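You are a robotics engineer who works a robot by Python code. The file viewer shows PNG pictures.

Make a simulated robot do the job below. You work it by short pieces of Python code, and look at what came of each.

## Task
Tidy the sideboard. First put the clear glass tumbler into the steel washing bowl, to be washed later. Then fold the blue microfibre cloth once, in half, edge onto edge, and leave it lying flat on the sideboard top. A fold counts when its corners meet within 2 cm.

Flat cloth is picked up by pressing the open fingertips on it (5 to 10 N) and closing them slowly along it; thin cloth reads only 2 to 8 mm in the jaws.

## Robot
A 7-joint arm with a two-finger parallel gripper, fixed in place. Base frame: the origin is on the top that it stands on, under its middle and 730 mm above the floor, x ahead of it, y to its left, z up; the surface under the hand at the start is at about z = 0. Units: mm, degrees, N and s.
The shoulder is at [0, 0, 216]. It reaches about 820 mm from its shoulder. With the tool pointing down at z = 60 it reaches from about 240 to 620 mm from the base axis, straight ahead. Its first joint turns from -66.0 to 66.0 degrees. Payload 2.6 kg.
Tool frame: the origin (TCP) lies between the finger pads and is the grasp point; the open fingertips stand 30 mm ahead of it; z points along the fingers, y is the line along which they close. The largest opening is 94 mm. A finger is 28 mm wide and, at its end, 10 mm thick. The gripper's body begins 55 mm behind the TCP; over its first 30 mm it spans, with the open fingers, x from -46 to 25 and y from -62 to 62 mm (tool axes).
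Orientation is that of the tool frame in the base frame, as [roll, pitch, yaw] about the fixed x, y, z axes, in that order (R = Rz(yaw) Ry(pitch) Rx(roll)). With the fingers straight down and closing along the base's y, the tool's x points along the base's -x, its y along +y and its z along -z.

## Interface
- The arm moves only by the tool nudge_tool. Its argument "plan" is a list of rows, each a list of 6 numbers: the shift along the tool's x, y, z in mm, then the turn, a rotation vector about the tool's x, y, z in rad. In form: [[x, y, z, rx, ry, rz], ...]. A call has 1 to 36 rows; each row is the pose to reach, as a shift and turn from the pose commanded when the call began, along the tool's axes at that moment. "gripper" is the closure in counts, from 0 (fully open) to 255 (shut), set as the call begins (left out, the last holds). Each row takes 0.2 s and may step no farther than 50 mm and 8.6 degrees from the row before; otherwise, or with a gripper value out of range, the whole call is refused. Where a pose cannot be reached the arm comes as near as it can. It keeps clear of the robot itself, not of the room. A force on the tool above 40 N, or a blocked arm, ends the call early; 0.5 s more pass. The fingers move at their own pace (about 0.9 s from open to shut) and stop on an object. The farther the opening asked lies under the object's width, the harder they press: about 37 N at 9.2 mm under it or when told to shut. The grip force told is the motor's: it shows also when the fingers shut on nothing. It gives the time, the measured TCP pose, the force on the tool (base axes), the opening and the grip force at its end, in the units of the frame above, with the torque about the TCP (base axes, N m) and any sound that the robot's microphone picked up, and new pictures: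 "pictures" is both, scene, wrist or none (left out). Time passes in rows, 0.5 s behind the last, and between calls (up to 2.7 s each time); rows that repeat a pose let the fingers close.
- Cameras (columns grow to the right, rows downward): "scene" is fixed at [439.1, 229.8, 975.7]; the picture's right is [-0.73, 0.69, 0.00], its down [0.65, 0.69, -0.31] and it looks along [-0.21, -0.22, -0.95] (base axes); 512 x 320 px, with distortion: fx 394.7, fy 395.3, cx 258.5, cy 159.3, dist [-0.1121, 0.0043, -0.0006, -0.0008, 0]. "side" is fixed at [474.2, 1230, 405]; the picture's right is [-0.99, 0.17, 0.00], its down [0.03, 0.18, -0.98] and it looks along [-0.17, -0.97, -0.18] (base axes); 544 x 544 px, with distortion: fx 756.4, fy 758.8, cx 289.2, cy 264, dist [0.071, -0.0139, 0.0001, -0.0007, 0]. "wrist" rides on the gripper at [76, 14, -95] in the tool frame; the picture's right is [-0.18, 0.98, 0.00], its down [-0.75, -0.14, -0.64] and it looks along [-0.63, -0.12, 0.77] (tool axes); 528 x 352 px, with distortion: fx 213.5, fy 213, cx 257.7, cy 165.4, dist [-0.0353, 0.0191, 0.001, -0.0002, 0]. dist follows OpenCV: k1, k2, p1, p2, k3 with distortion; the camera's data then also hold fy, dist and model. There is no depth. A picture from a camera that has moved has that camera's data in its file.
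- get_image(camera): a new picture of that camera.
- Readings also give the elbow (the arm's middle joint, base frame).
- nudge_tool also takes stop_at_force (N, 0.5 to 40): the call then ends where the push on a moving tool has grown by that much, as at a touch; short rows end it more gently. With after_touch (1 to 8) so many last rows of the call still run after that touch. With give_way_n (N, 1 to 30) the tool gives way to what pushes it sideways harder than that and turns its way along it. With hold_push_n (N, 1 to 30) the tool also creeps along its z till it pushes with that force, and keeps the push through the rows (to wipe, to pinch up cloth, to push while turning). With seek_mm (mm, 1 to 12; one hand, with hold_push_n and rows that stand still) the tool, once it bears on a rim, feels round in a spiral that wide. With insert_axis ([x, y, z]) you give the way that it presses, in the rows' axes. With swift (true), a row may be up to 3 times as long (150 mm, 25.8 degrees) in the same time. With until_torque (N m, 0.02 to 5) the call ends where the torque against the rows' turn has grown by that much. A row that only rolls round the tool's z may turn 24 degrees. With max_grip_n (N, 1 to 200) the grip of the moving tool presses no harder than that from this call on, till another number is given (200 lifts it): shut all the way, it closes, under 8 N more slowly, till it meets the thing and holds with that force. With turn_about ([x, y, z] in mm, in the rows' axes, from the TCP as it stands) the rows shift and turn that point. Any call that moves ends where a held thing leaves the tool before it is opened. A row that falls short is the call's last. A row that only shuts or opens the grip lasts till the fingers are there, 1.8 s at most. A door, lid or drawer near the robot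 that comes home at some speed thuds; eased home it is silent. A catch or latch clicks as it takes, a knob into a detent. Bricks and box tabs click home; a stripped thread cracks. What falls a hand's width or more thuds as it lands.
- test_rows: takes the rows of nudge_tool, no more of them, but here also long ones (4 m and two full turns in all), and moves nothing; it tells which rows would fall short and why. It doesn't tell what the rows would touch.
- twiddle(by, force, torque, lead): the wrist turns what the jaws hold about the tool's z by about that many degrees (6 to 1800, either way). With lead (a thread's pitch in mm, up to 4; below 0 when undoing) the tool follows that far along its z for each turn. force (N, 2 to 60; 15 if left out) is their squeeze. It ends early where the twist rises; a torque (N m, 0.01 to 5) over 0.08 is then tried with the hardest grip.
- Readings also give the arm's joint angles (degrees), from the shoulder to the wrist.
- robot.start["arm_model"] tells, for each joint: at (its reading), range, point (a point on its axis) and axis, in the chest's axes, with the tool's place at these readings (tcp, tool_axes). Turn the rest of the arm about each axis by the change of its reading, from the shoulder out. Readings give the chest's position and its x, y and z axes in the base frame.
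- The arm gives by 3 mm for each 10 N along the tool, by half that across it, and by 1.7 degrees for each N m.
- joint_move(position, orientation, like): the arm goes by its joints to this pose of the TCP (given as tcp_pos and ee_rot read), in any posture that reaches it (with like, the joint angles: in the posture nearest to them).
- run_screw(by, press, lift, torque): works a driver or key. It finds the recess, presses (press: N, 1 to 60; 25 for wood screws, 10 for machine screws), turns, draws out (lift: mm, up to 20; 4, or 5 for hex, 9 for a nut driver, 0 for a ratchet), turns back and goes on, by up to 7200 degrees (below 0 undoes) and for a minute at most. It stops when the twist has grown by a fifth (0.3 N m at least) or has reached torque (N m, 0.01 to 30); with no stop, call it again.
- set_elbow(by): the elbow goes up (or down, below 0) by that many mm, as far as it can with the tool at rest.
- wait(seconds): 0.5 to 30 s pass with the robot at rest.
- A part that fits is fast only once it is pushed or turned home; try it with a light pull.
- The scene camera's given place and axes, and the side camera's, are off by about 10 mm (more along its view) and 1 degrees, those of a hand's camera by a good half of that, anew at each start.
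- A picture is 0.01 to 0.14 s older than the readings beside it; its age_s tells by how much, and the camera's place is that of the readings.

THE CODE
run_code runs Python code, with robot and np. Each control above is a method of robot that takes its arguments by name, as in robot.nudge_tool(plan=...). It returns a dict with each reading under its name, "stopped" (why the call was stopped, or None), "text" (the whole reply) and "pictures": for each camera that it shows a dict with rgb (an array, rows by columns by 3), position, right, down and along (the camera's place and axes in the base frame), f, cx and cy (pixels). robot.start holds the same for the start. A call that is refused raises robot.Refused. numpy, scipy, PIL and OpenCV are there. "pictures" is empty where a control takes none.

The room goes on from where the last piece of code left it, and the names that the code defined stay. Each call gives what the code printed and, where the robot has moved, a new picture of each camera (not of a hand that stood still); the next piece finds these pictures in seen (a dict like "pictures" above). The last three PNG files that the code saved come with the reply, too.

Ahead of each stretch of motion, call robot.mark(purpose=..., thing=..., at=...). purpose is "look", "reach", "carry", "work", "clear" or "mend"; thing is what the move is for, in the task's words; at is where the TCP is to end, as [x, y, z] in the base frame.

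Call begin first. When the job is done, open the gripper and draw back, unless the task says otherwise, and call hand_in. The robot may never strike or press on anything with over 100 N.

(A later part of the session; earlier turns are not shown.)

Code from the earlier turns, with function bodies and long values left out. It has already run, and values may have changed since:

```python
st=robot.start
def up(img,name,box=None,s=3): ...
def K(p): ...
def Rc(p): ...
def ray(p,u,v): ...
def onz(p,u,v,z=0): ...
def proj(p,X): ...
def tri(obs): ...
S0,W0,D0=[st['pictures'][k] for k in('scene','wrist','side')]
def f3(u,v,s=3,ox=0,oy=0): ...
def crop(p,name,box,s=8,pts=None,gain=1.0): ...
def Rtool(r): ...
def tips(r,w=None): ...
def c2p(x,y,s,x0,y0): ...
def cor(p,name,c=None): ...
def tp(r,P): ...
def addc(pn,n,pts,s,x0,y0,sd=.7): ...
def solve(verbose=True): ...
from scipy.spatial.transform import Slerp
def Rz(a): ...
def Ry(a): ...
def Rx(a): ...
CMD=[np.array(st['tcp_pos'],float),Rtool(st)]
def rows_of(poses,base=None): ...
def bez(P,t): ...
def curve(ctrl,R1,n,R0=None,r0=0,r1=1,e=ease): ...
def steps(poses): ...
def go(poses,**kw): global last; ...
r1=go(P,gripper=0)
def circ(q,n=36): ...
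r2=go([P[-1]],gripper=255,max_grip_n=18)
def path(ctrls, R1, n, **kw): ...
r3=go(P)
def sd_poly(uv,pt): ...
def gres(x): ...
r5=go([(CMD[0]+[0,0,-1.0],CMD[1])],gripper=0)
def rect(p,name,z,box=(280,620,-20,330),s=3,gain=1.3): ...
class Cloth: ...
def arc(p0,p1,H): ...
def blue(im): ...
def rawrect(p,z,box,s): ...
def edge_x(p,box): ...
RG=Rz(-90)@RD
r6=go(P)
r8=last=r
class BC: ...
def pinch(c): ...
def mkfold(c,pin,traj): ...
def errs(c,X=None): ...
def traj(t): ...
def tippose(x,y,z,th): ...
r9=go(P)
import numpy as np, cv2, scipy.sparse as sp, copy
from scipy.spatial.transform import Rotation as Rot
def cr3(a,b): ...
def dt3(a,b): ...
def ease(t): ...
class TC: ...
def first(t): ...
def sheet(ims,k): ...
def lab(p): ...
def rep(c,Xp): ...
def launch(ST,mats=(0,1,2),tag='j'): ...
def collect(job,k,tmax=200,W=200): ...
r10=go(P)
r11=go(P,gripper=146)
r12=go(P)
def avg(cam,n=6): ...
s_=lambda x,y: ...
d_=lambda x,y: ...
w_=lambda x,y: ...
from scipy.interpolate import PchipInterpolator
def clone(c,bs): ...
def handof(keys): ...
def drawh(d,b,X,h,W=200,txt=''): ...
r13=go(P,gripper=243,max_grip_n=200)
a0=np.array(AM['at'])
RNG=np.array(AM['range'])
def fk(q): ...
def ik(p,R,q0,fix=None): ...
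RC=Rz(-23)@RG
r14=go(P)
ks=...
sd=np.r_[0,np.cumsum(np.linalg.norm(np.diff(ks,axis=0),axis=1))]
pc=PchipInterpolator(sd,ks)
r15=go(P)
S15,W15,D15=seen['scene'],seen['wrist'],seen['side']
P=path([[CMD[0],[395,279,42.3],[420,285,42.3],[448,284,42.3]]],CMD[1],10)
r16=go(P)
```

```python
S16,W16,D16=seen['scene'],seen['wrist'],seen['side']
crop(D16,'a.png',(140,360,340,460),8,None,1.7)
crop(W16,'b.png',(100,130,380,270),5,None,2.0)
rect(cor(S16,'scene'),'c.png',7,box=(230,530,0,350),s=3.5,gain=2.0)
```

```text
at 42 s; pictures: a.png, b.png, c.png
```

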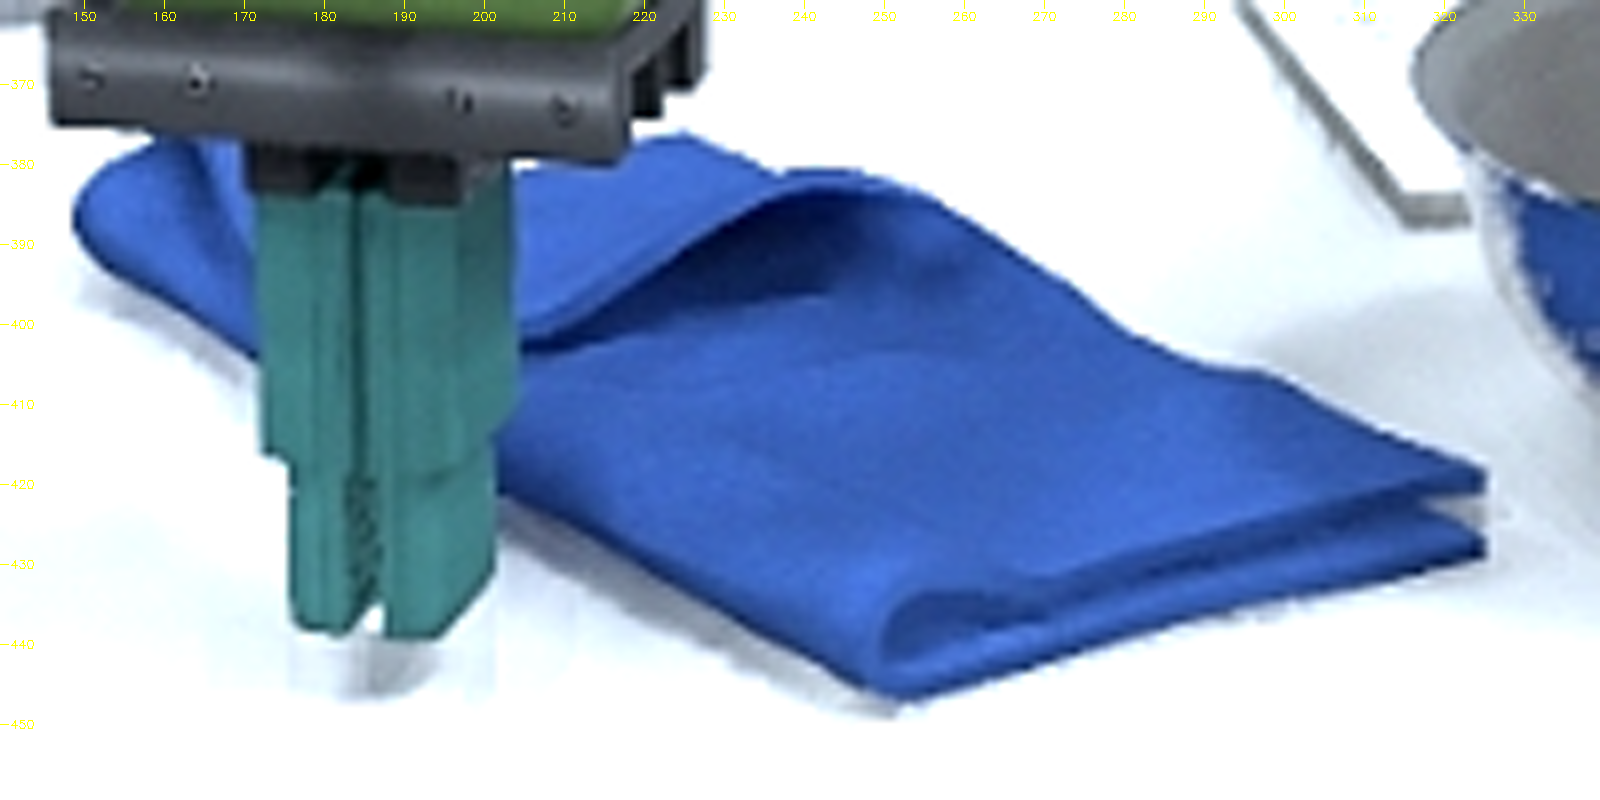

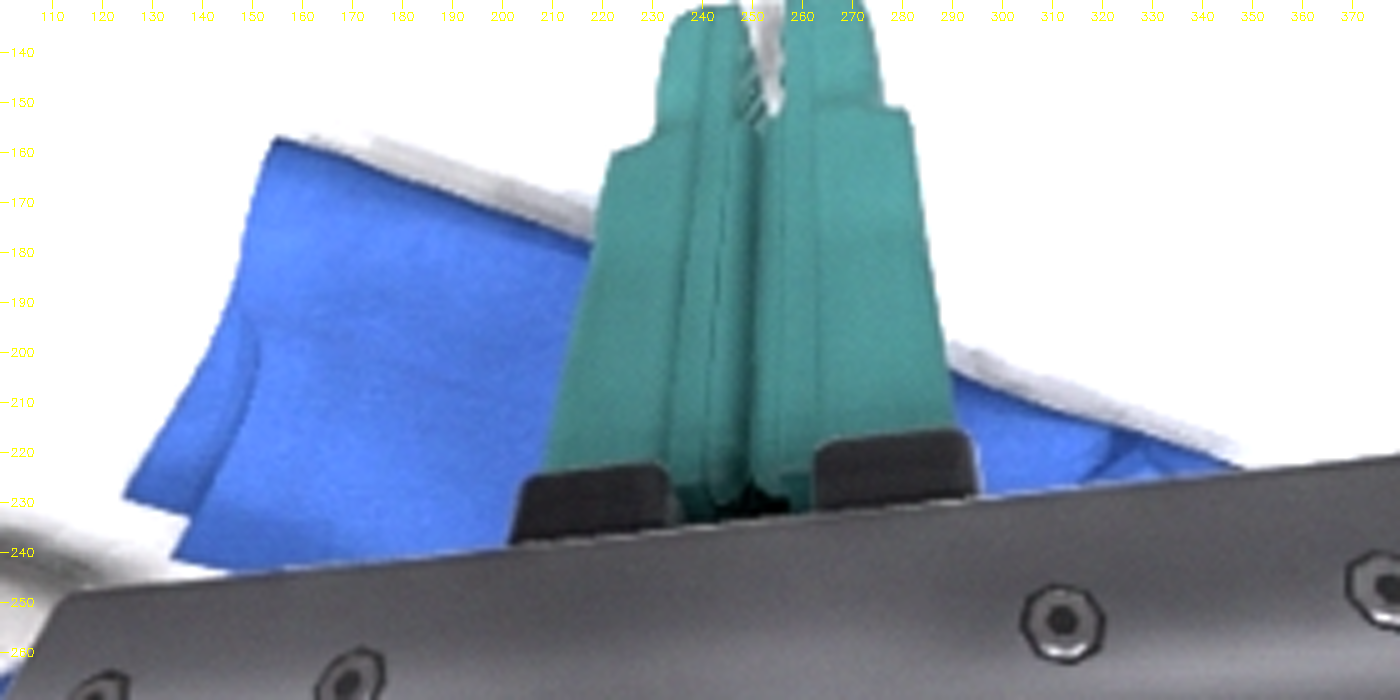

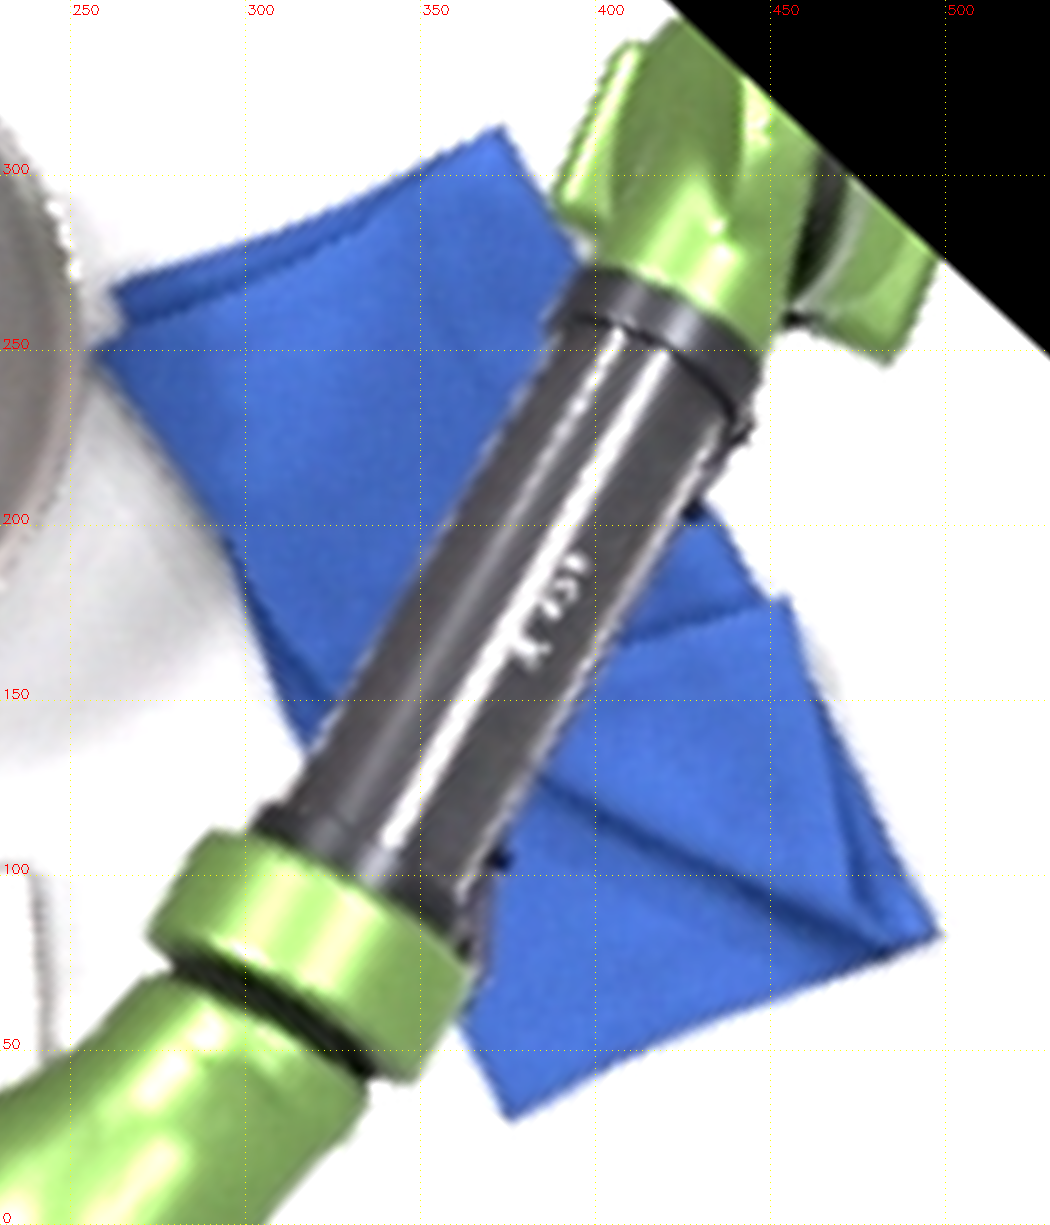

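```python
Sc,Dc,Wc,Wc5,Dc5=cor(S16,'scene'),cor(D16,'side'),cor(W16,'wrist'),cor(W15,'wrist'),cor(D15,'side')
def rs(x,y,z=7,box=(230,530,0,350),s=3.5,cam=None): 
    cam=Sc if cam is None else cam
    return (cam,)+tuple(proj(cam,[box[0]+x/s,box[3]-y/s,z])[0])
oB=[rs(107,288),(Dc,)+c2p(1487,540,8,140,360),(Wc,)+c2p(121,497,5,100,130),(Wc5,)+c2p(100,502,4,130,70)]
oC=[rs(83,348),(Dc,)+c2p(1488,472,8,140,360),(Wc,)+c2p(171,558,5,100,130),(Wc5,)+c2p(146,568,4,130,70)]
for o,p in zip(oB,oC):
    b,c_=onz(*o,3.7),onz(*p,6.5); print(b,c_,np.linalg.norm((b-c_)[:2]))
print(tri(oB),tri(oC))
print('D',tri([rs(788,596),(Dc5,)+c2p(320,345,8,140,360),(Wc5,)+c2p(1120,450,4,130,70)]))
print('A',onz(*rs(510,1124),3.7),onz(Dc,*c2p(686,131,8,140,360),3.7))
for nm,o in(('foldD',[rs(942,935),(Dc5,)+c2p(72,215,8,140,360)]),('foldC',[rs(503,125),(Dc,)+c2p(868,650,8,140,360),(Wc,)+c2p(275,138,5,100,130)])): print(nm,tri(o))
q16=np.array(r16['joint angles'])
RP=Rz(60)@RG
qa,_=ik(np.array([445,270,125.]),RC,q16,(4,151)); qb,_=ik(np.array([445,165,125.]),RP,np.array([-20,35,0,85,-20,80,0.]),(2,0)); print(qa,qb)
for t in np.linspace(0,1,11):
    p,R,pts,_=fk(qa+(qb-qa)*t); print('tips',p+30*R[:,2],'cam',p+R@[76,14,-95],'wrist',pts[5],'elbow',pts[3])
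```

```text
[259.9 267.9   3.7] [253.6 250.6   6.5] 18.4008484884247
[259.7 267.9   3.7] [254.3 244.9   6.5] 23.597223727109597
[261.4 270.3   3.7] [254.2 251.    6.5] 20.655620944486177
[261.3 270.5   3.7] [254.7 250.    6.5] 21.51722525168851
(array([259.9, 269. ,   3.1]), [array([0.3, 0.4]), array([0.1, 0.8]), array([0.4, 0.5]), array([0.5, 1. ])]) (array([255. , 250.6,   7.6]), [array([-0.3,  0.3]), array([0.5, 0.8]), array([0.3, 0.8]), array([-0.7,  0.5])])
D (array([454.8, 180.3,  20. ]), [array([ 0. , -0.1]), array([-1. , -0.7]), array([-2.6, -0.6])])
A [375.5  28.2   3.7] [374.3  28.2   3.7]
foldD (array([498.1,  83.7,  12.6]), [array([ 0.2, -0.2]), array([-0.4, -0. ])])
foldC (array([373.6, 315.3,   9.6]), [array([0.5, 0.3]), array([-1.5,  2.1]), array([-0.5,  4.4])])
[   4.4   63.8   73.7   72.9  151.  -100.7   27.1] [-20.4  33.4  -0.   87.3 -19.2  69.7  31.2]
tips [445. 270.  95.] cam [487.6 334.5 220. ] wrist [445. 270. 325.] elbow [282.9   5.1 345.7]
tips [504.6 279.2  89. ] cam [513.7 339.7 222.6] wrist [439.  277.5 309.5] elbow [276.8  16.3 357.5]
tips [559.6 293.7 103.4] cam [528.4 348.2 236.2] wrist [435.1 279.8 296.3] elbow [269.6  26.5 369.3]
tips [597.6 317.4 130.2] cam [528.  360.3 252.3] wrist [433.3 277.2 286.1] elbow [261.5  35.7 381. ]
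tips [611.3 347.9 156. ] cam [513.2 372.2 262.7] wrist [433.4 270.5 279.6] elbow [252.5  43.8 392.7]
tips [600.8 375.9 167.8] cam [488.3 377.9 262.4] wrist [435.  259.9 277. ] elbow [242.6  50.9 404.2]
tips [573.  388.7 159.6] cam [459.9 371.7 251.8] wrist [437.5 246.1 278.7] elbow [231.9  56.7 415.7]
tips [537.8 374.8 135.4] cam [433.4 350.1 235.9] wrist [440.4 229.4 284.6] elbow [220.4  61.3 427. ]
tips [503.2 329.2 107.2] cam [412.4 313.8 221.8] wrist [443.  210.1 294.6] elbow [208.2  64.7 438.1]
tips [472.7 255.5  89.9] cam [397.2 266.9 215.5] wrist [444.7 188.6 308.2] elbow [195.3  66.7 449. ]
tips [445. 165.  95.] cam [386.2 215.1 220. ] wrist [445. 165. 325.] elbow [181.8  67.4 459.5]
at 42 s; pictures: none, as the robot has not moved
```

```python
def jac(q):
    p,R,pts,axs=fk(q); return p,R,np.vstack([np.cross(axs,p-pts).T/1000,axs.T]),pts
def follow(q,poses,w=np.ones(7),kn=0.,qh=None,lam=1e-4,sub=4,kl=0.):
    q=np.array(q,float); out=[]; prev=fk(q)[:2]
    for P1 in poses:
        sl=Slerp([0,1],Rot.from_matrix([prev[1],P1[1]]))
        for s in range(1,sub+1):
            pt_=prev[0]+(P1[0]-prev[0])*s/sub; Rt=sl(s/sub).as_matrix()
            for it in range(2):
                p,R,J,pts=jac(q); e=np.r_[(pt_-p)/1000,Rot.from_matrix(Rt@R.T).as_rotvec()]
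                Jp=(w[:,None]*J.T)@np.linalg.inv((J*w)@J.T+lam*np.eye(6)); dq=np.degrees(Jp@e)
                if it==0:
                    g=kn*((qh if qh is not None else q)-q)-kl*(np.maximum(0,q-(RNG[:,1]-25))-np.maximum(0,RNG[:,0]+25-q))
                    dq+=(np.eye(7)-Jp@J)@g/sub
                q=np.clip(q+dq,RNG[:,0],RNG[:,1])
        prev=P1; out.append(q.copy())
    return np.array(out)
def lin(a,b,n):
    pa,Ra=fk(a['joint angles'])[:2]; pb,Rb=fk(b['joint angles'])[:2]; sl=Slerp([0,1],Rot.from_matrix([Ra,Rb]))
    return [(pa+(pb-pa)*i/n,sl(i/n).as_matrix()) for i in range(1,n+1)]
SEG=[(st,r1,11),(r1,r2,6),(r2,r3,18),(r5,r6,21),(r8,r9,11),(r9,r10,7),(r11,r12,6),(r12,r13,12),(r13,r14,10),(r14,r15,15),(r15,r16,10)]
for nm,kw in(('min-norm',{}),('limits',dict(kl=.1)),('home',dict(kn=.03,qh=a0,kl=.1)),('mid',dict(kn=.03,qh=RNG.mean(1),kl=.1))):
    print(nm,[(round(b['joint angles'][2]),round(float(follow(a['joint angles'],lin(a,b,n),**kw)[-1][2]))) for a,b,n in SEG])
```

```text
min-norm [(-5, -5), (-4, -4), (8, 2), (-16, -18), (-40, -40), (-18, -31), (-19, -34), (48, 37), (58, 40), (57, 58), (56, 56)]
limits [(-5, -4), (-4, -4), (8, 5), (-16, -17), (-40, -40), (-18, -31), (-19, -32), (48, 38), (58, 40), (57, 61), (56, 58)]
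home [(-5, -5), (-4, -4), (8, 5), (-16, -19), (-40, -40), (-18, -31), (-19, -33), (48, 43), (58, 41), (57, 51), (56, 51)]
mid [(-5, -1), (-4, -3), (8, 8), (-16, -17), (-40, -40), (-18, -29), (-19, -24), (48, 45), (58, 44), (57, 56), (56, 55)]
at 42 s; pictures: none, as the robot has not moved
```

```python
def hp(x,y,z,yaw,lean):
    R=Rz(yaw)@Ry(-lean)@RG; return (np.array([x,y,z],float)-30*R[:,2],R)
bD=np.array([np.cos(np.radians(60)),np.sin(np.radians(60))]); tipD=np.array([454.8,180.3]); cen=tipD-14.5*bD; print(cen)
pre=hp(*cen,100,60,12)
for j3 in(-15,-35):
    qb,_=ik(*pre,np.array([-30,35,0,85,-20,80,0.]),(2,j3)); print('pre',qb,fk(qb)[2][3])
    for lean in(12,22,32):
        seq=[hp(*cen,14.7,60,12),hp(cen[0]+70,cen[1],14.7,60,12),hp(505,150,45,60,12+(lean-12)*.3),hp(480,105,48,60,12+(lean-12)*.7),hp(467,79,14,60,lean),hp(455,65,70,60,lean)]
        Q=follow(qb,seq,sub=12,kn=.03,qh=RNG.mean(1),kl=.1); print(lean,[fk(q)[2][3][1].round() for q in Q],Q[-2],'wrist y',fk(Q[-1])[2][5][1].round())
qa,_=ik(np.array([445,270,125.]),RC,q16,(4,151)); qb,_=ik(*pre,np.array([-30,35,0,85,-20,80,0.]),(2,-30))
for t in np.linspace(0,1,9):
    p,R,pts,_=fk(qa+(qb-qa)*t); print('tips',p+30*R[:,2],'cam',p+R@[76,14,-95],'wrist',pts[5],'elbow',pts[3])
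```

```text
[447.6 167.7]
pre [-28.1  28.8 -15.   96.2   5.5  57.2  17.3] [155.8  74.9 474.9]
12 [np.float64(84.0), np.float64(87.0), np.float64(75.0), np.float64(52.0), np.float64(38.0), np.float64(30.0)] [-11.6  37.9  -8.9  98.9  12.8  45.5   4.4] wrist y 24.0
22 [np.float64(84.0), np.float64(87.0), np.float64(66.0), np.float64(30.0), np.float64(1.0), np.float64(-1.0)] [ -0.3  36.3   0.3 104.4  26.1  38.3  -8.6] wrist y -10.0
32 [np.float64(84.0), np.float64(87.0), np.float64(57.0), np.float64(5.0), np.float64(-42.0), np.float64(-35.0)] [ 13.2  37.3  11.6 108.6  40.3  33.9 -25.7] wrist y -41.0
pre [-42.7  32.2 -35.   96.2  17.4  61.8   6.6] [146.5 113.5 466.1]
12 [np.float64(125.0), np.float64(123.0), np.float64(110.0), np.float64(87.0), np.float64(74.0), np.float64(62.0)] [-22.7  39.9 -23.7  98.9  24.8  50.   -6.3] wrist y 24.0
22 [np.float64(125.0), np.float64(123.0), np.float64(102.0), np.float64(66.0), np.float64(40.0), np.float64(33.0)] [-13.2  37.4 -16.  104.4  38.3  44.5 -20.1] wrist y -10.0
32 [np.float64(125.0), np.float64(123.0), np.float64(94.0), np.float64(44.0), np.float64(6.0), np.float64(4.0)] [ -2.8  37.   -8.  108.6  52.8  43.3 -37.9] wrist y -41.0
tips [445. 270.  95.] cam [487.6 334.5 220. ] wrist [445. 270. 325.] elbow [282.9   5.1 345.7]
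tips [497.7 281.3  68.5] cam [502.5 349.7 198.4] wrist [430.6 288.5 288.4] elbow [274.1  29.3 360.5]
tips [548.1 294.9  67.2] cam [508.1 361.9 191.7] wrist [422.  291.4 259.5] elbow [262.4  50.6 375.5]
tips [580.2 314.8  80.7] cam [500.4 370.1 191. ] wrist [419.1 281.5 241.5] elbow [248.1  68.7 390.9]
tips [586.5 333.   93.2] cam [480.9 367.8 189.3] wrist [420.8 262.  236.1] elbow [231.5  83.3 406.7]
tips [569.7 334.6  95. ] cam [455.1 348.2 186. ] wrist [424.8 235.2 243.5] elbow [212.9  94.3 422.6]
tips [537.8 306.9  89.1] cam [428.2 309.2 186.9] wrist [428.3 203.1 262.6] elbow [192.6 101.3 438.6]
tips [496.9 247.9  86.9] cam [402.2 255.2 199. ] wrist [428.6 166.6 290.9] elbow [171.1 104.3 454.2]
tips [447.6 167.7 100. ] cam [375.6 195.1 225.2] wrist [423.6 126.3 325. ] elbow [148.8 103.2 469.2]
at 42 s; pictures: none, as the robot has not moved
```

```python
CMD[:]=[np.array(r16['tcp_pos'],float),Rtool(r16)]
pre=hp(*cen,88,60,12); qb,_=ik(*pre,np.array([-30,35,0,85,-20,80,0.]),(2,-30))
robot.mark(purpose='mend',thing='blue microfibre cloth: wall-side corner that flapped back',at=list(map(float,pre[0])))
P=path([[CMD[0],[446,282,85],[446,272,120]]],CMD[1],5)
r=go(P,gripper=135)
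r17=robot.joint_move(position=list(map(float,pre[0])),orientation=list(map(float,Rot.from_matrix(pre[1]).as_euler('xyz',degrees=True))),like=list(map(float,qb))); print(r17['text'])
```

```text
clock: 43.7
tcp_pos: [447.9, 268.4, 119.9]
ee_rot: [180.0, 0.2, 66.8]
contact_force: [0.0, -0.7, -0.5]
moment: [0.01, -0.01, 0.01]
width: 44.8
grasp_force: 0.1
joint angles: [2.8, 60.4, 67.0, 72.6, 154.5, -95.7, 22.6]
elbow: [275.1, 14.1, 359.8]
joints allow a turn about the tool's z of: [150.0, -240.0]
chest position: [0.5, -0.3, 215.8]
chest axes: [[1.0, 0.0, 0.0], [0.0, 1.0, 0.0], [0.0, 0.0, 1.0]]
clock: 48.0
tcp_pos: [443.3, 161.7, 116.7]
ee_rot: [168.1, -0.1, 149.7]
contact_force: [0.2, -0.5, -0.4]
moment: [0.02, -0.02, 0.01]
width: 44.8
grasp_force: 0.0
joint angles: [-38.5, 32.2, -29.1, 96.8, 15.7, 58.5, 9.3]
elbow: [155.1, 102.8, 465.5]
chest position: [0.5, -0.3, 215.8]
chest axes: [[1.0, 0.0, 0.0], [0.0, 1.0, 0.0], [0.0, 0.0, 1.0]]
at 48 s; pictures: scene, wrist, side
```

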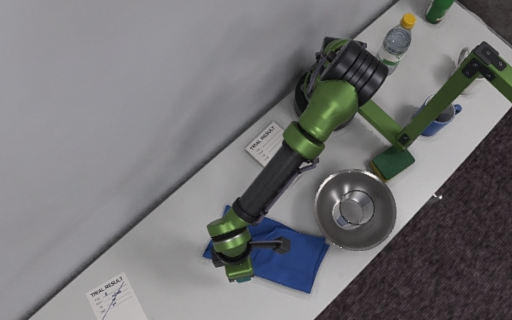

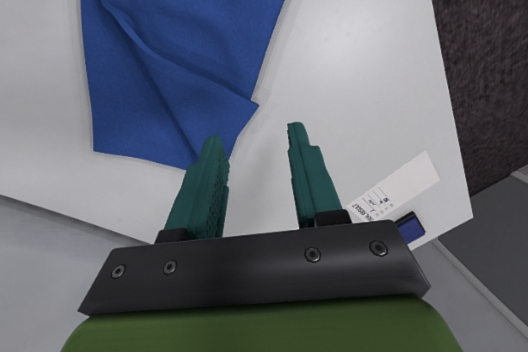

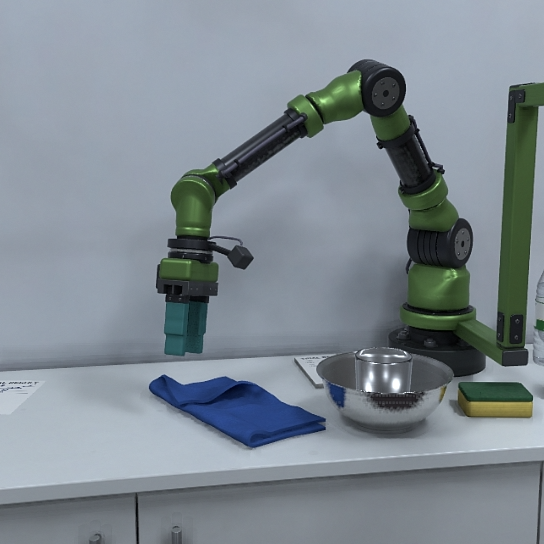

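```python
S17,W17,D17=seen['scene'],seen['wrist'],seen['side']
Wc,Dc=cor(W17,'wrist'),cor(D17,'side')
pp=hp(*cen,15,60,12); fake={'tcp_pos':pp[0],'ee_rot':Rot.from_matrix(pp[1]).as_euler('xyz',degrees=True),'width':44.8}
X=np.vstack([tips(fake),[[454.8,180.3,20]]])
crop(W17,'a.png',(70,0,310,190),6,proj(Wc,X),2.0)
crop(D17,'b.png',(140,360,340,460),8,proj(Dc,X),1.7)
```

```text
at 48 s; pictures: a.png, b.png
```

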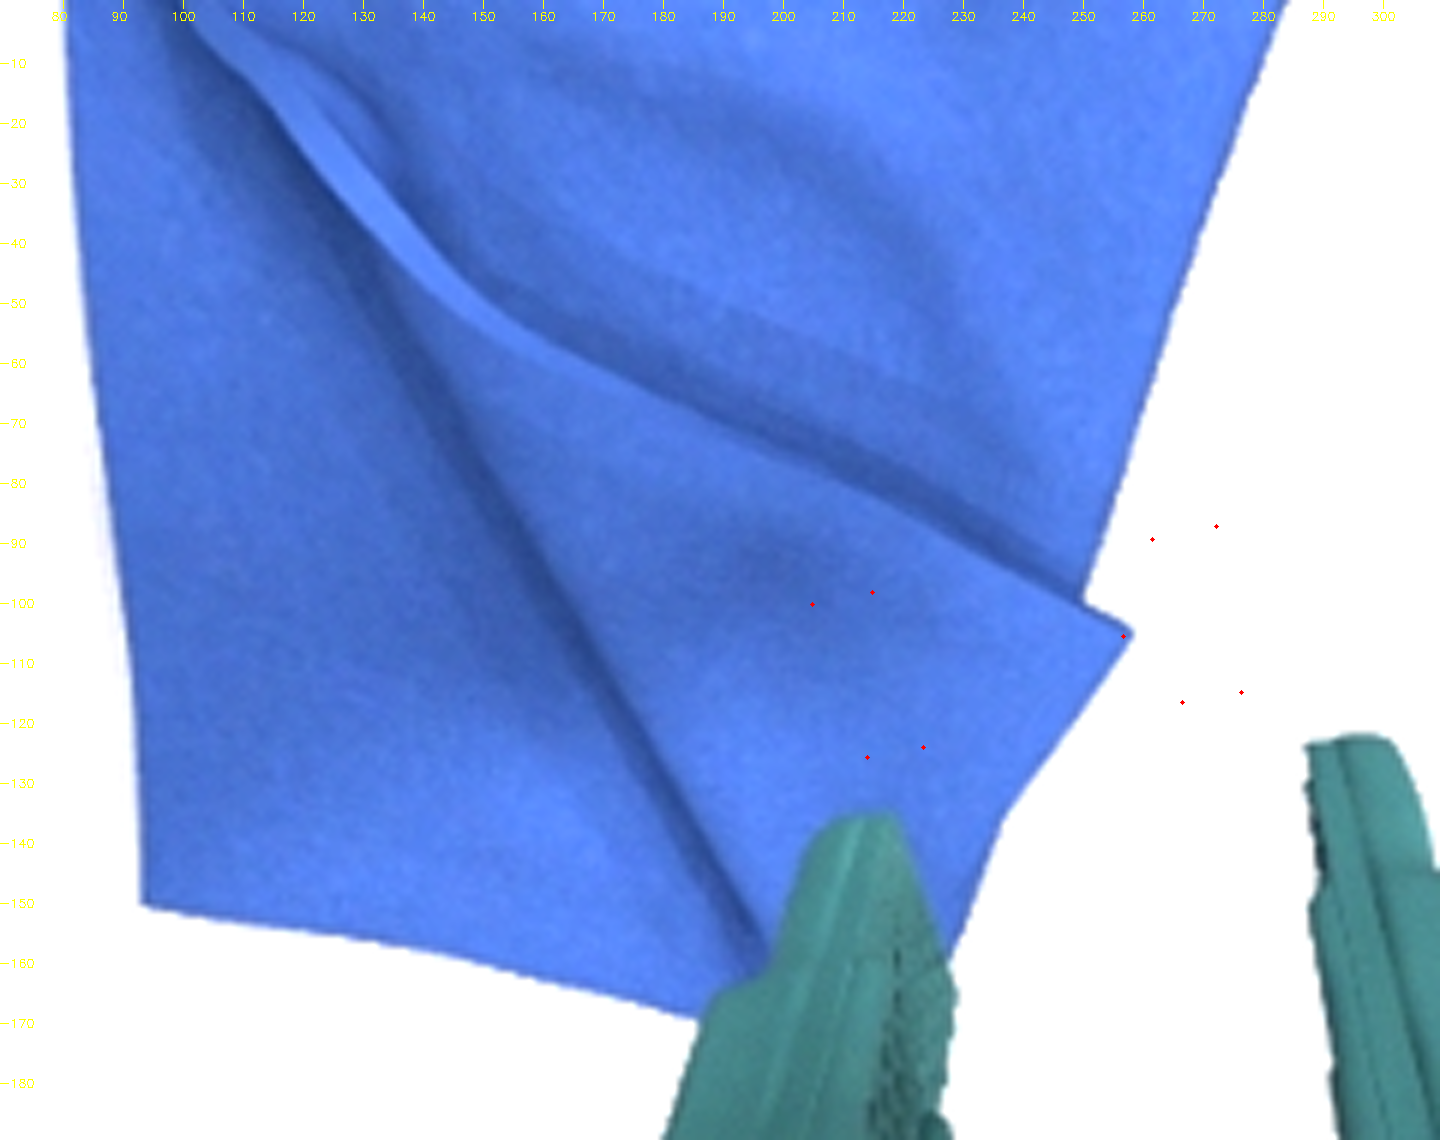

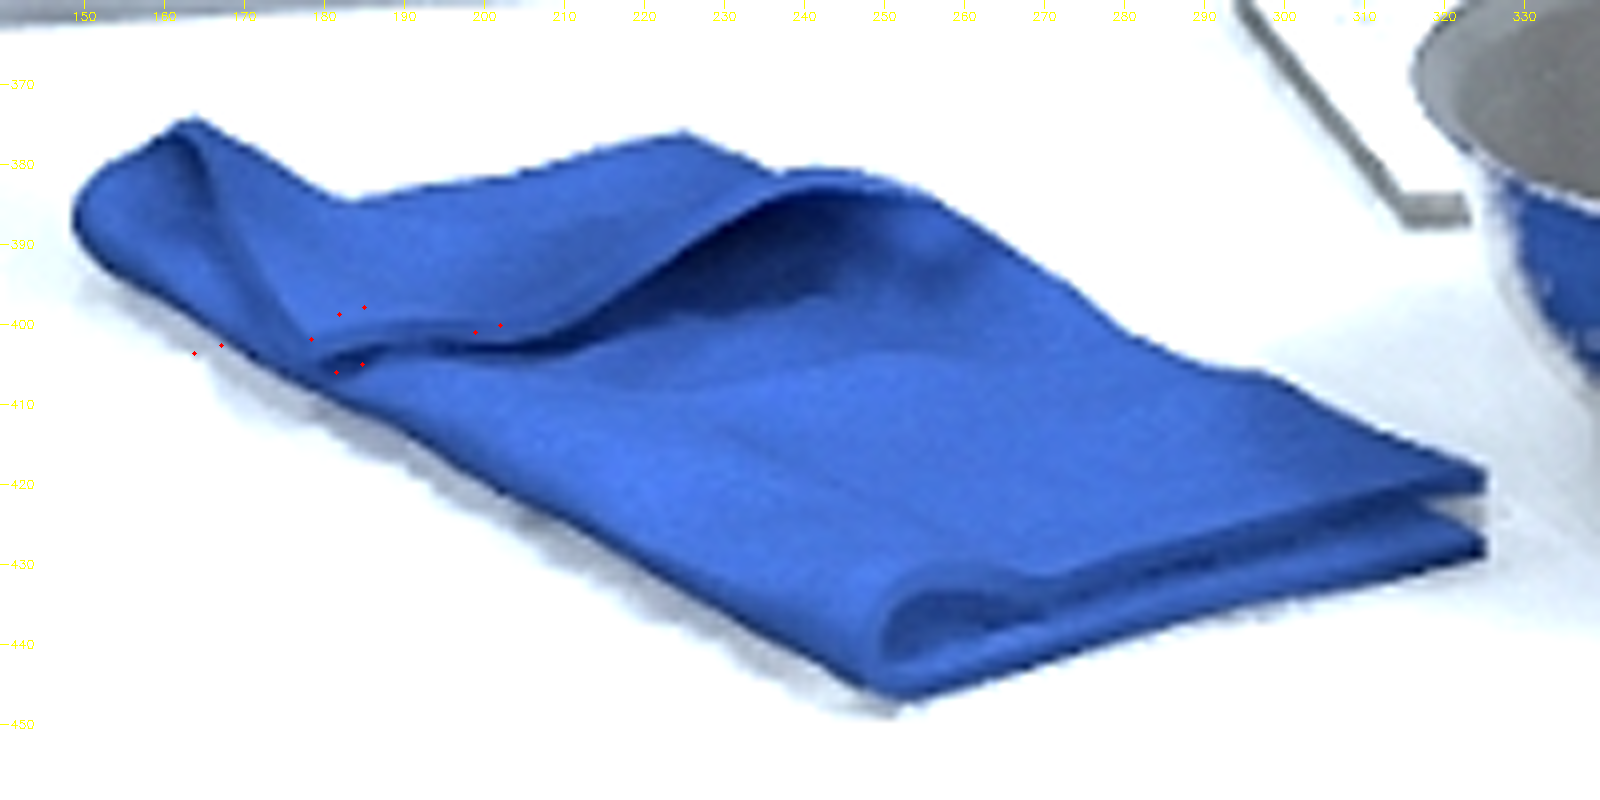

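```python
CMD[:]=[np.array(r17['tcp_pos'],float),Rtool(r17)]
pp=hp(cen[0],cen[1],18.5,60,12)
robot.mark(purpose='mend',thing='blue microfibre cloth: pinch the wall-side corner',at=list(map(float,pp[0])))
P=curve([CMD[0],pp[0]+[0,0,30],pp[0]],pp[1],7)
r=go(P)
r18=go([P[-1]]*4,hold_push_n=3)
```

```text
clock: 49.7
tcp_pos: [443.9, 163.6, 47.5]
ee_rot: [168.1, -0.1, 150.4]
contact_force: [0.7, -0.3, 1.2]
moment: [-0.02, 0.03, 0.02]
width: 44.8
grasp_force: 0.0
joint angles: [-35.0, 39.2, -24.2, 99.4, 24.4, 47.8, 6.4]
elbow: [184.3, 114.6, 443.9]
joints allow a turn about the tool's z of: [200.0, -240.0]
chest position: [0.5, -0.3, 215.8]
chest axes: [[1.0, 0.0, 0.0], [0.0, 1.0, 0.0], [0.0, 0.0, 1.0]]
clock: 50.8
tcp_pos: [444.4, 164.4, 45.9]
ee_rot: [168.1, -0.1, 150.4]
contact_force: [0.1, -0.6, 2.3]
mean force: [0.07, -0.2, 1.46]
moment: [-0.06, 0.03, -0.03]
width: 44.8
grasp_force: 0.0
joint angles: [-35.0, 39.5, -24.1, 99.3, 24.5, 47.6, 6.5]
elbow: [183.4, 114.7, 439.6]
joints allow a turn about the tool's z of: [200.0, -240.0]
chest position: [0.5, -0.3, 215.8]
chest axes: [[1.0, 0.0, 0.0], [0.0, 1.0, 0.0], [0.0, 0.0, 1.0]]
at 51 s; pictures: scene, wrist, side
```

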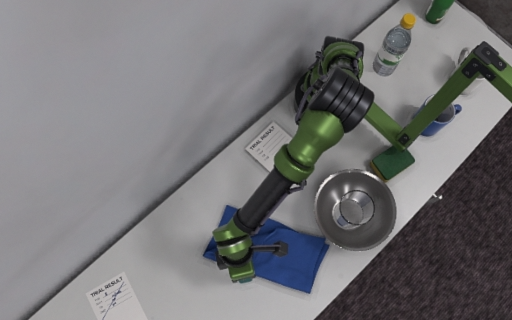

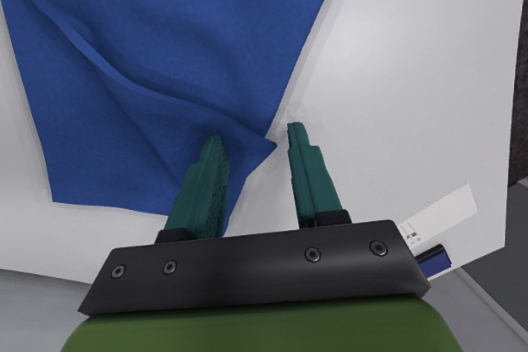

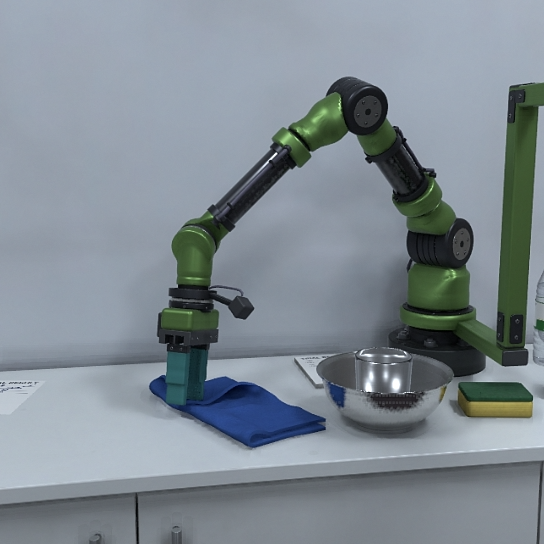

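```python
S18,W18,D18=seen['scene'],seen['wrist'],seen['side']
Wc,Dc=cor(W18,'wrist'),cor(D18,'side')
print(tips(r18))
crop(W18,'a.png',(170,70,330,220),8,proj(Wc,tips(r18)),2.0)
crop(D18,'b.png',(145,370,235,430),14,proj(Dc,tips(r18)),1.7)
for z in(14,17,20,23,26): print(z,onz(Wc,276.5,145.5,z))
```

```text
[[448.8 143.8  11.9]
 [443.9 135.3   9.8]
 [470.4 181.9  21.1]
 [475.3 190.4  23.2]
 [424.4 157.7  12. ]
 [419.6 149.2   9.9]
 [446.1 195.8  21.2]
 [450.9 204.3  23.3]]
14 [462.2 178.6  14. ]
17 [460.1 179.2  17. ]
20 [458.  179.7  20. ]
23 [455.9 180.3  23. ]
26 [453.8 180.8  26. ]
at 51 s; pictures: a.png, b.png
```

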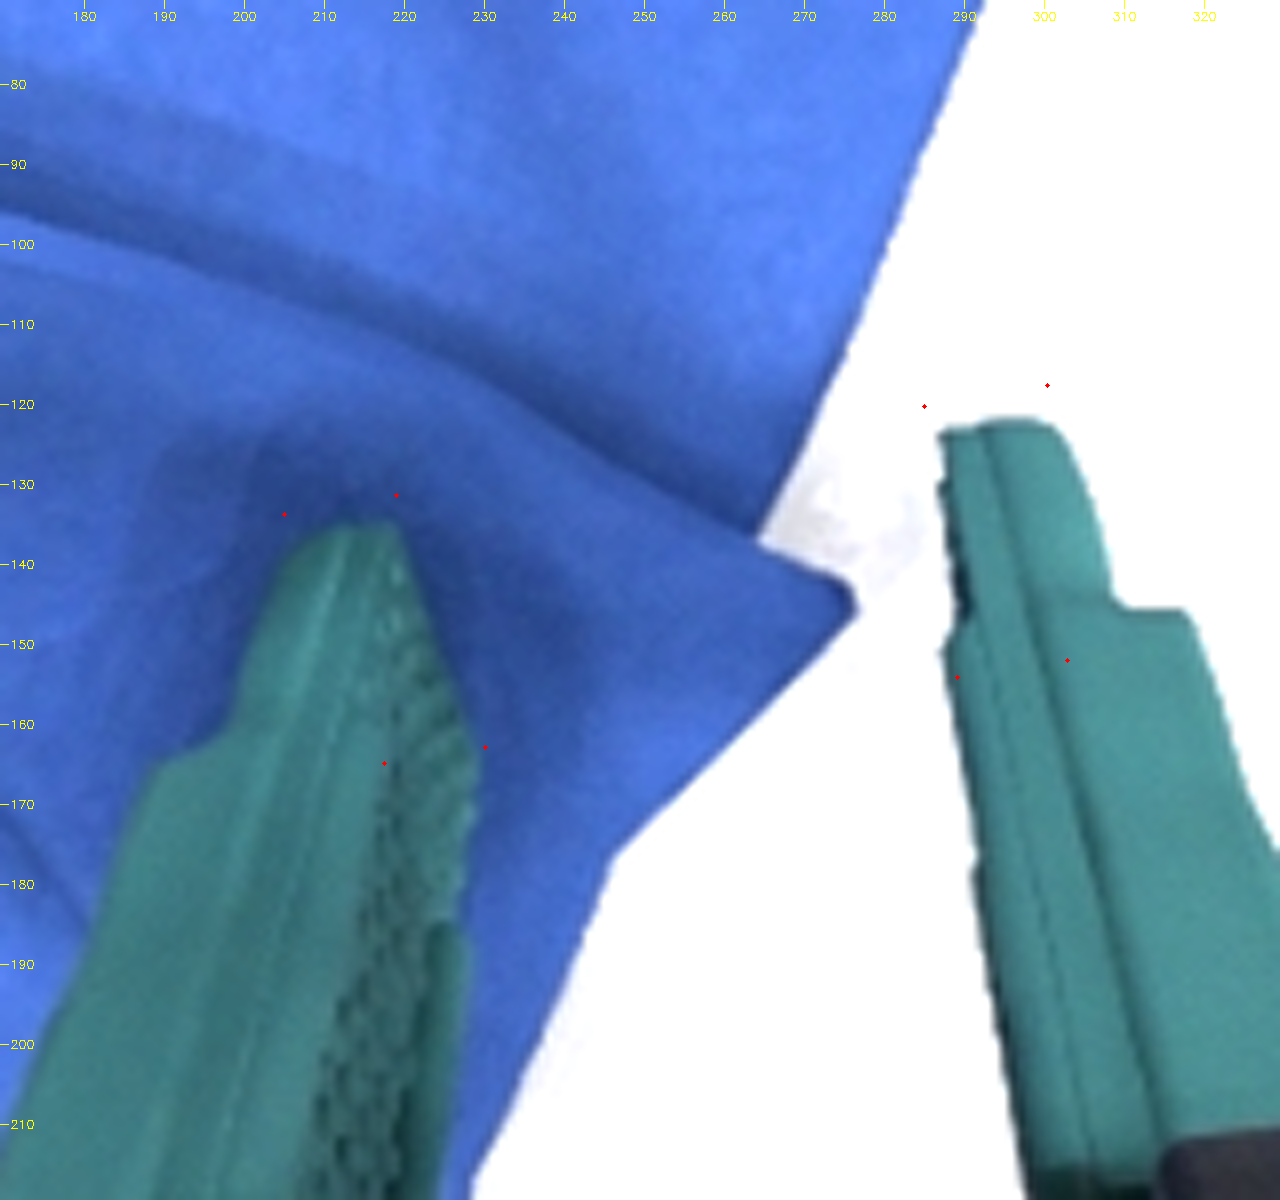

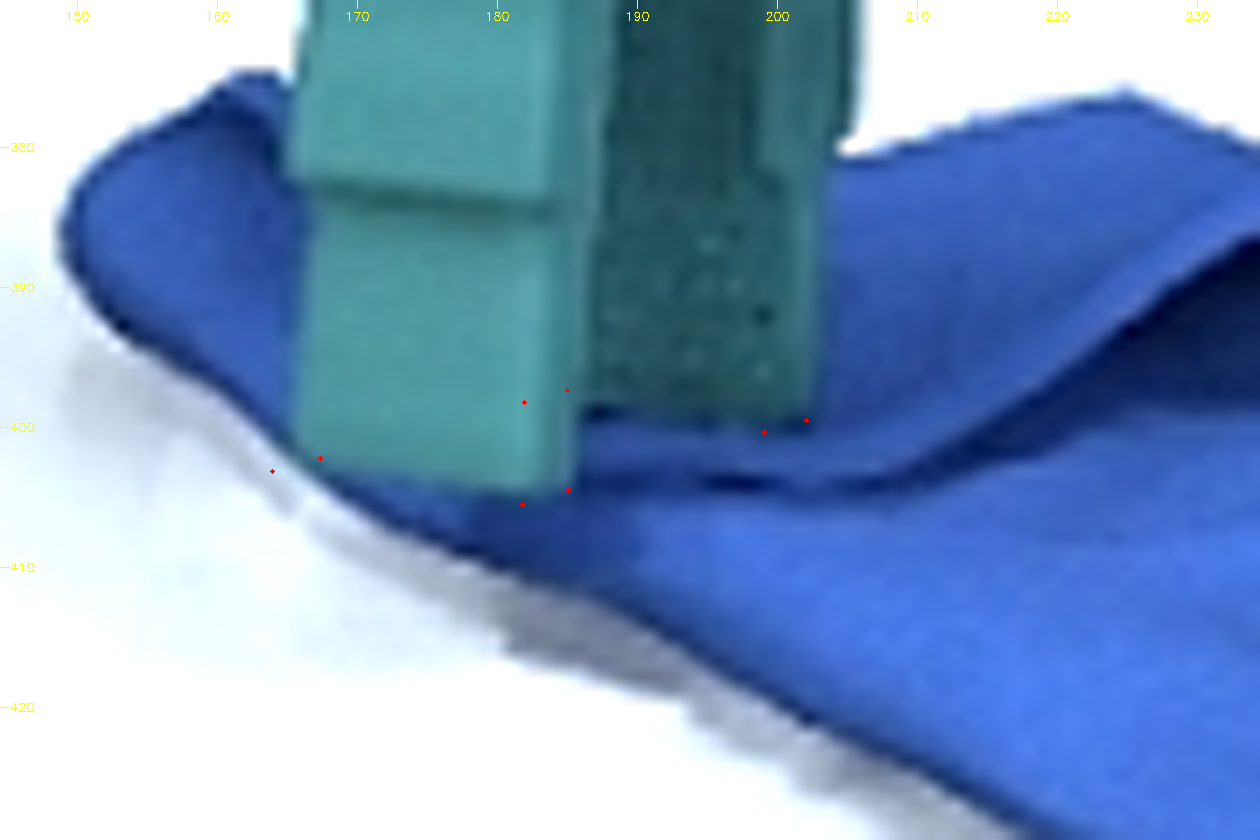

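```python
CMD[:]=[np.array(r18['tcp_pos'],float),Rtool(r18)]
piv=CMD[0]+CMD[1]@[0,-30,30]; p0,R0=CMD[0].copy(),CMD[1].copy(); axh=R0[:,0].copy()
def about(p,R,piv,ang):
    Q=Rot.from_rotvec(axh*np.radians(ang)).as_matrix(); return piv+Q@(p-piv),Q@R
print(about(p0,R0,piv,2.5)[1][:,2],R0[:,2])
P=[]
for f in(.1,.35,.7,1):
    p,R=about(p0,R0,piv,2.5*f); P.append((p+[16*f,0,0],R))
assert P[-1][1][2,2]<R0[2,2]
robot.mark(purpose='mend',thing='blue microfibre cloth: slide it back out from under the bowl rim',at=[515,165,45])
r19=go(P,hold_push_n=4)
```

```text
[ 0.1  0.1 -1. ] [ 0.1  0.2 -1. ]
clock: 52.0
tcp_pos: [459.4, 165.4, 44.6]
ee_rot: [170.5, 0.2, 150.3]
contact_force: [-1.2, 0.4, 2.4]
moment: [-0.07, 0.05, -0.03]
width: 44.8
grasp_force: 0.0
joint angles: [-35.5, 42.8, -25.6, 93.5, 20.9, 51.9, 8.6]
elbow: [193.3, 120.7, 425.9]
joints allow a turn about the tool's z of: [210.0, -230.0]
chest position: [0.5, -0.3, 215.8]
chest axes: [[1.0, 0.0, 0.0], [0.0, 1.0, 0.0], [0.0, 0.0, 1.0]]
at 52 s; pictures: scene, wrist, side
```

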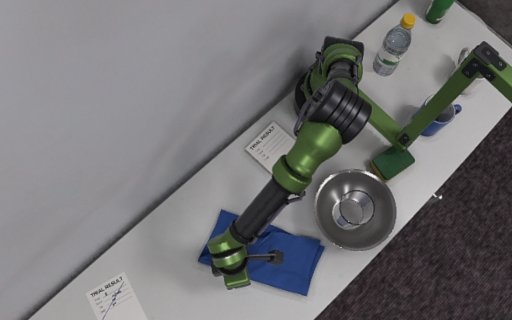

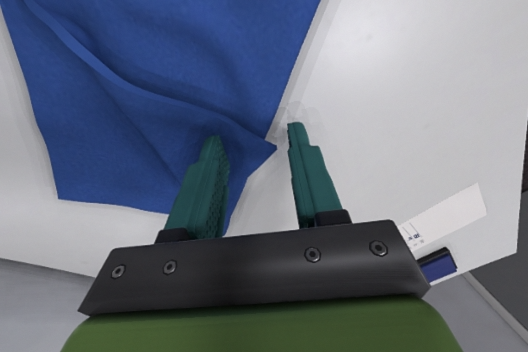

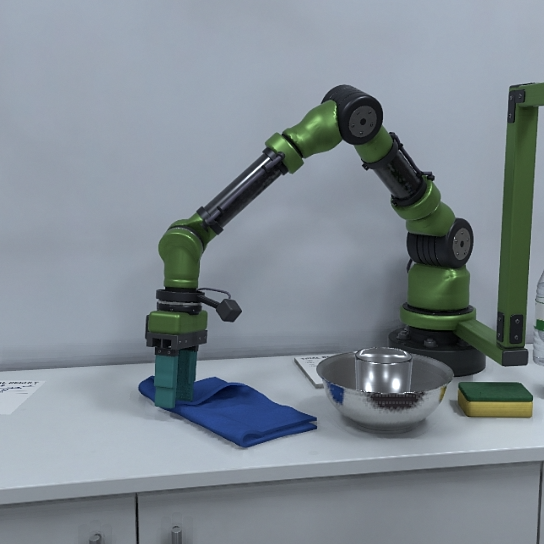

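```python
p0,R0=CMD[0].copy(),CMD[1].copy()
P=[(p0+np.array([52,-3,0])*ease(i/7),R0) for i in range(1,8)]+[(p0+np.array([52,-3,0]),R0)]
r20=go(P,hold_push_n=4)
```

```text
clock: 53.8
tcp_pos: [513.3, 162.6, 43.9]
ee_rot: [170.6, 0.1, 150.2]
contact_force: [-0.9, -0.1, 2.4]
moment: [-0.05, 0.09, -0.03]
width: 44.8
grasp_force: 0.0
joint angles: [-30.8, 50.6, -25.3, 78.6, 17.7, 60.3, 7.8]
elbow: [228.2, 121.0, 393.6]
joints allow a turn about the tool's z of: [200.0, -220.0]
chest position: [0.5, -0.3, 215.8]
chest axes: [[1.0, 0.0, 0.0], [0.0, 1.0, 0.0], [0.0, 0.0, 1.0]]
at 54 s; pictures: scene, wrist, side
```

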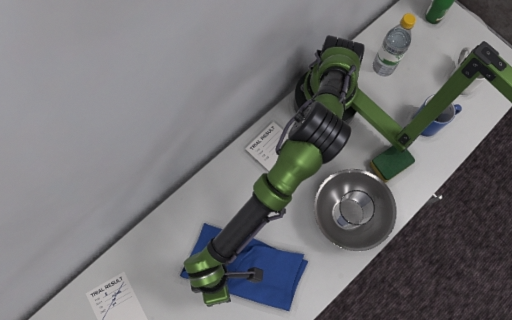

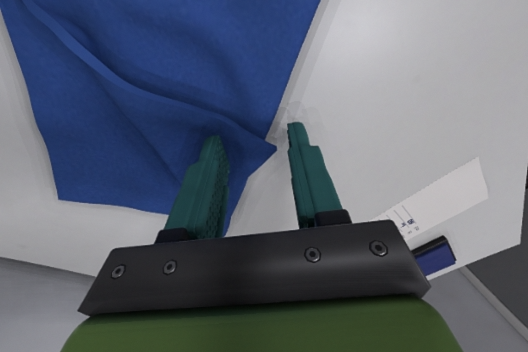

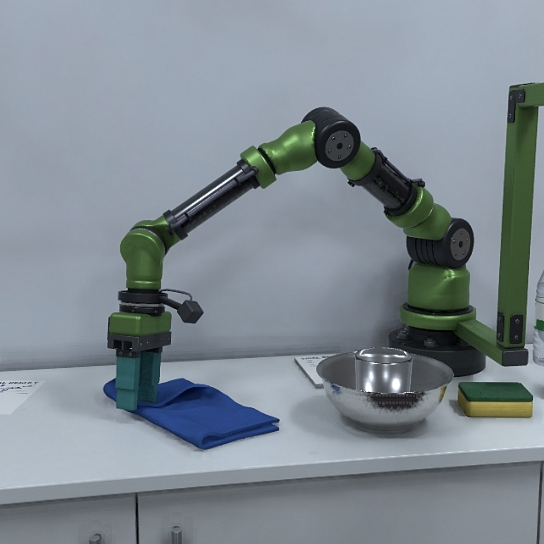

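```python
p0,R0=CMD[0].copy(),CMD[1].copy()
robot.mark(purpose='mend',thing='blue microfibre cloth: pinch the wall-side corner',at=[513,163,41])
P=[(p0+[0,0,-1.9*f],R0) for f in(.3,.55,.8,1,1)]
r21=go(P,gripper=190,max_grip_n=18)
S21,W21,D21=None,None,None
```

```text
clock: 56.3
tcp_pos: [514.3, 162.3, 43.0]
ee_rot: [170.8, 0.4, 150.3]
contact_force: [0.6, -0.1, 2.5]
moment: [-0.06, -0.01, 0.02]
width: 23.7
grasp_force: 0.1
joint angles: [-30.9, 50.9, -25.3, 78.5, 17.7, 60.0, 8.1]
elbow: [224.8, 119.2, 390.7]
joints allow a turn about the tool's z of: [200.0, -220.0]
chest position: [0.5, -0.3, 215.8]
chest axes: [[1.0, 0.0, 0.0], [0.0, 1.0, 0.0], [0.0, 0.0, 1.0]]
at 56 s; pictures: scene, wrist, side
```

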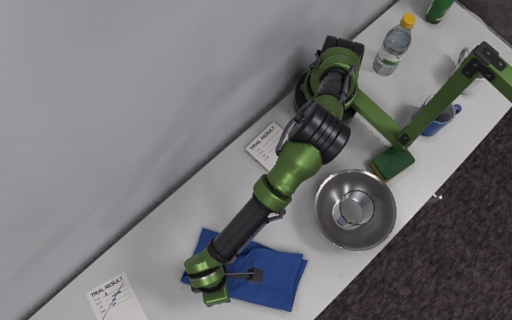

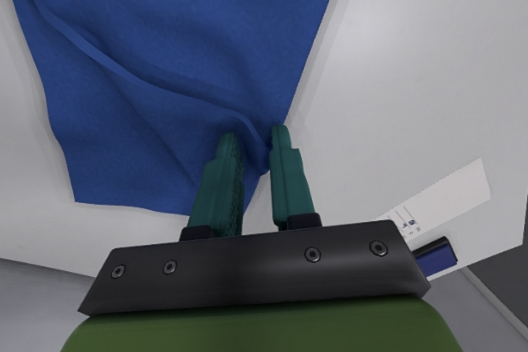

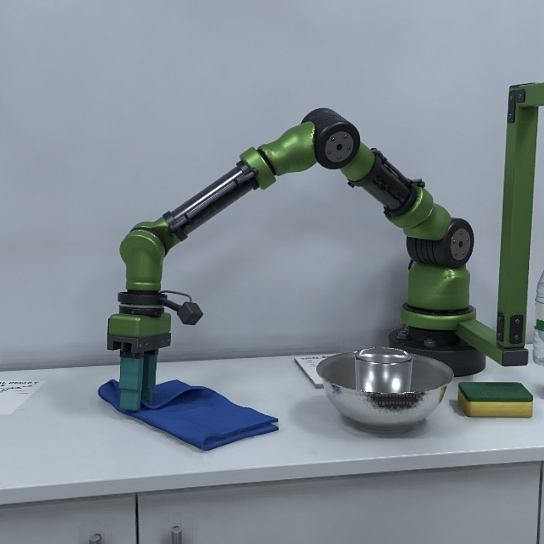

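```python
S21,W21,D21=seen['scene'],seen['wrist'],seen['side']
print(tips(r21))
crop(W21,'a.png',(190,85,310,205),10,None,2.6)
crop(D21,'b.png',(95,370,185,435),14,None,1.9)
```

```text
[[523.2 149.3  11.6]
 [518.4 140.7  10. ]
 [534.8 169.6  15.4]
 [539.7 178.2  17. ]
 [498.9 163.1  11.4]
 [494.  154.6   9.8]
 [510.5 183.5  15.2]
 [515.4 192.   16.8]]
at 56 s; pictures: a.png, b.png
```

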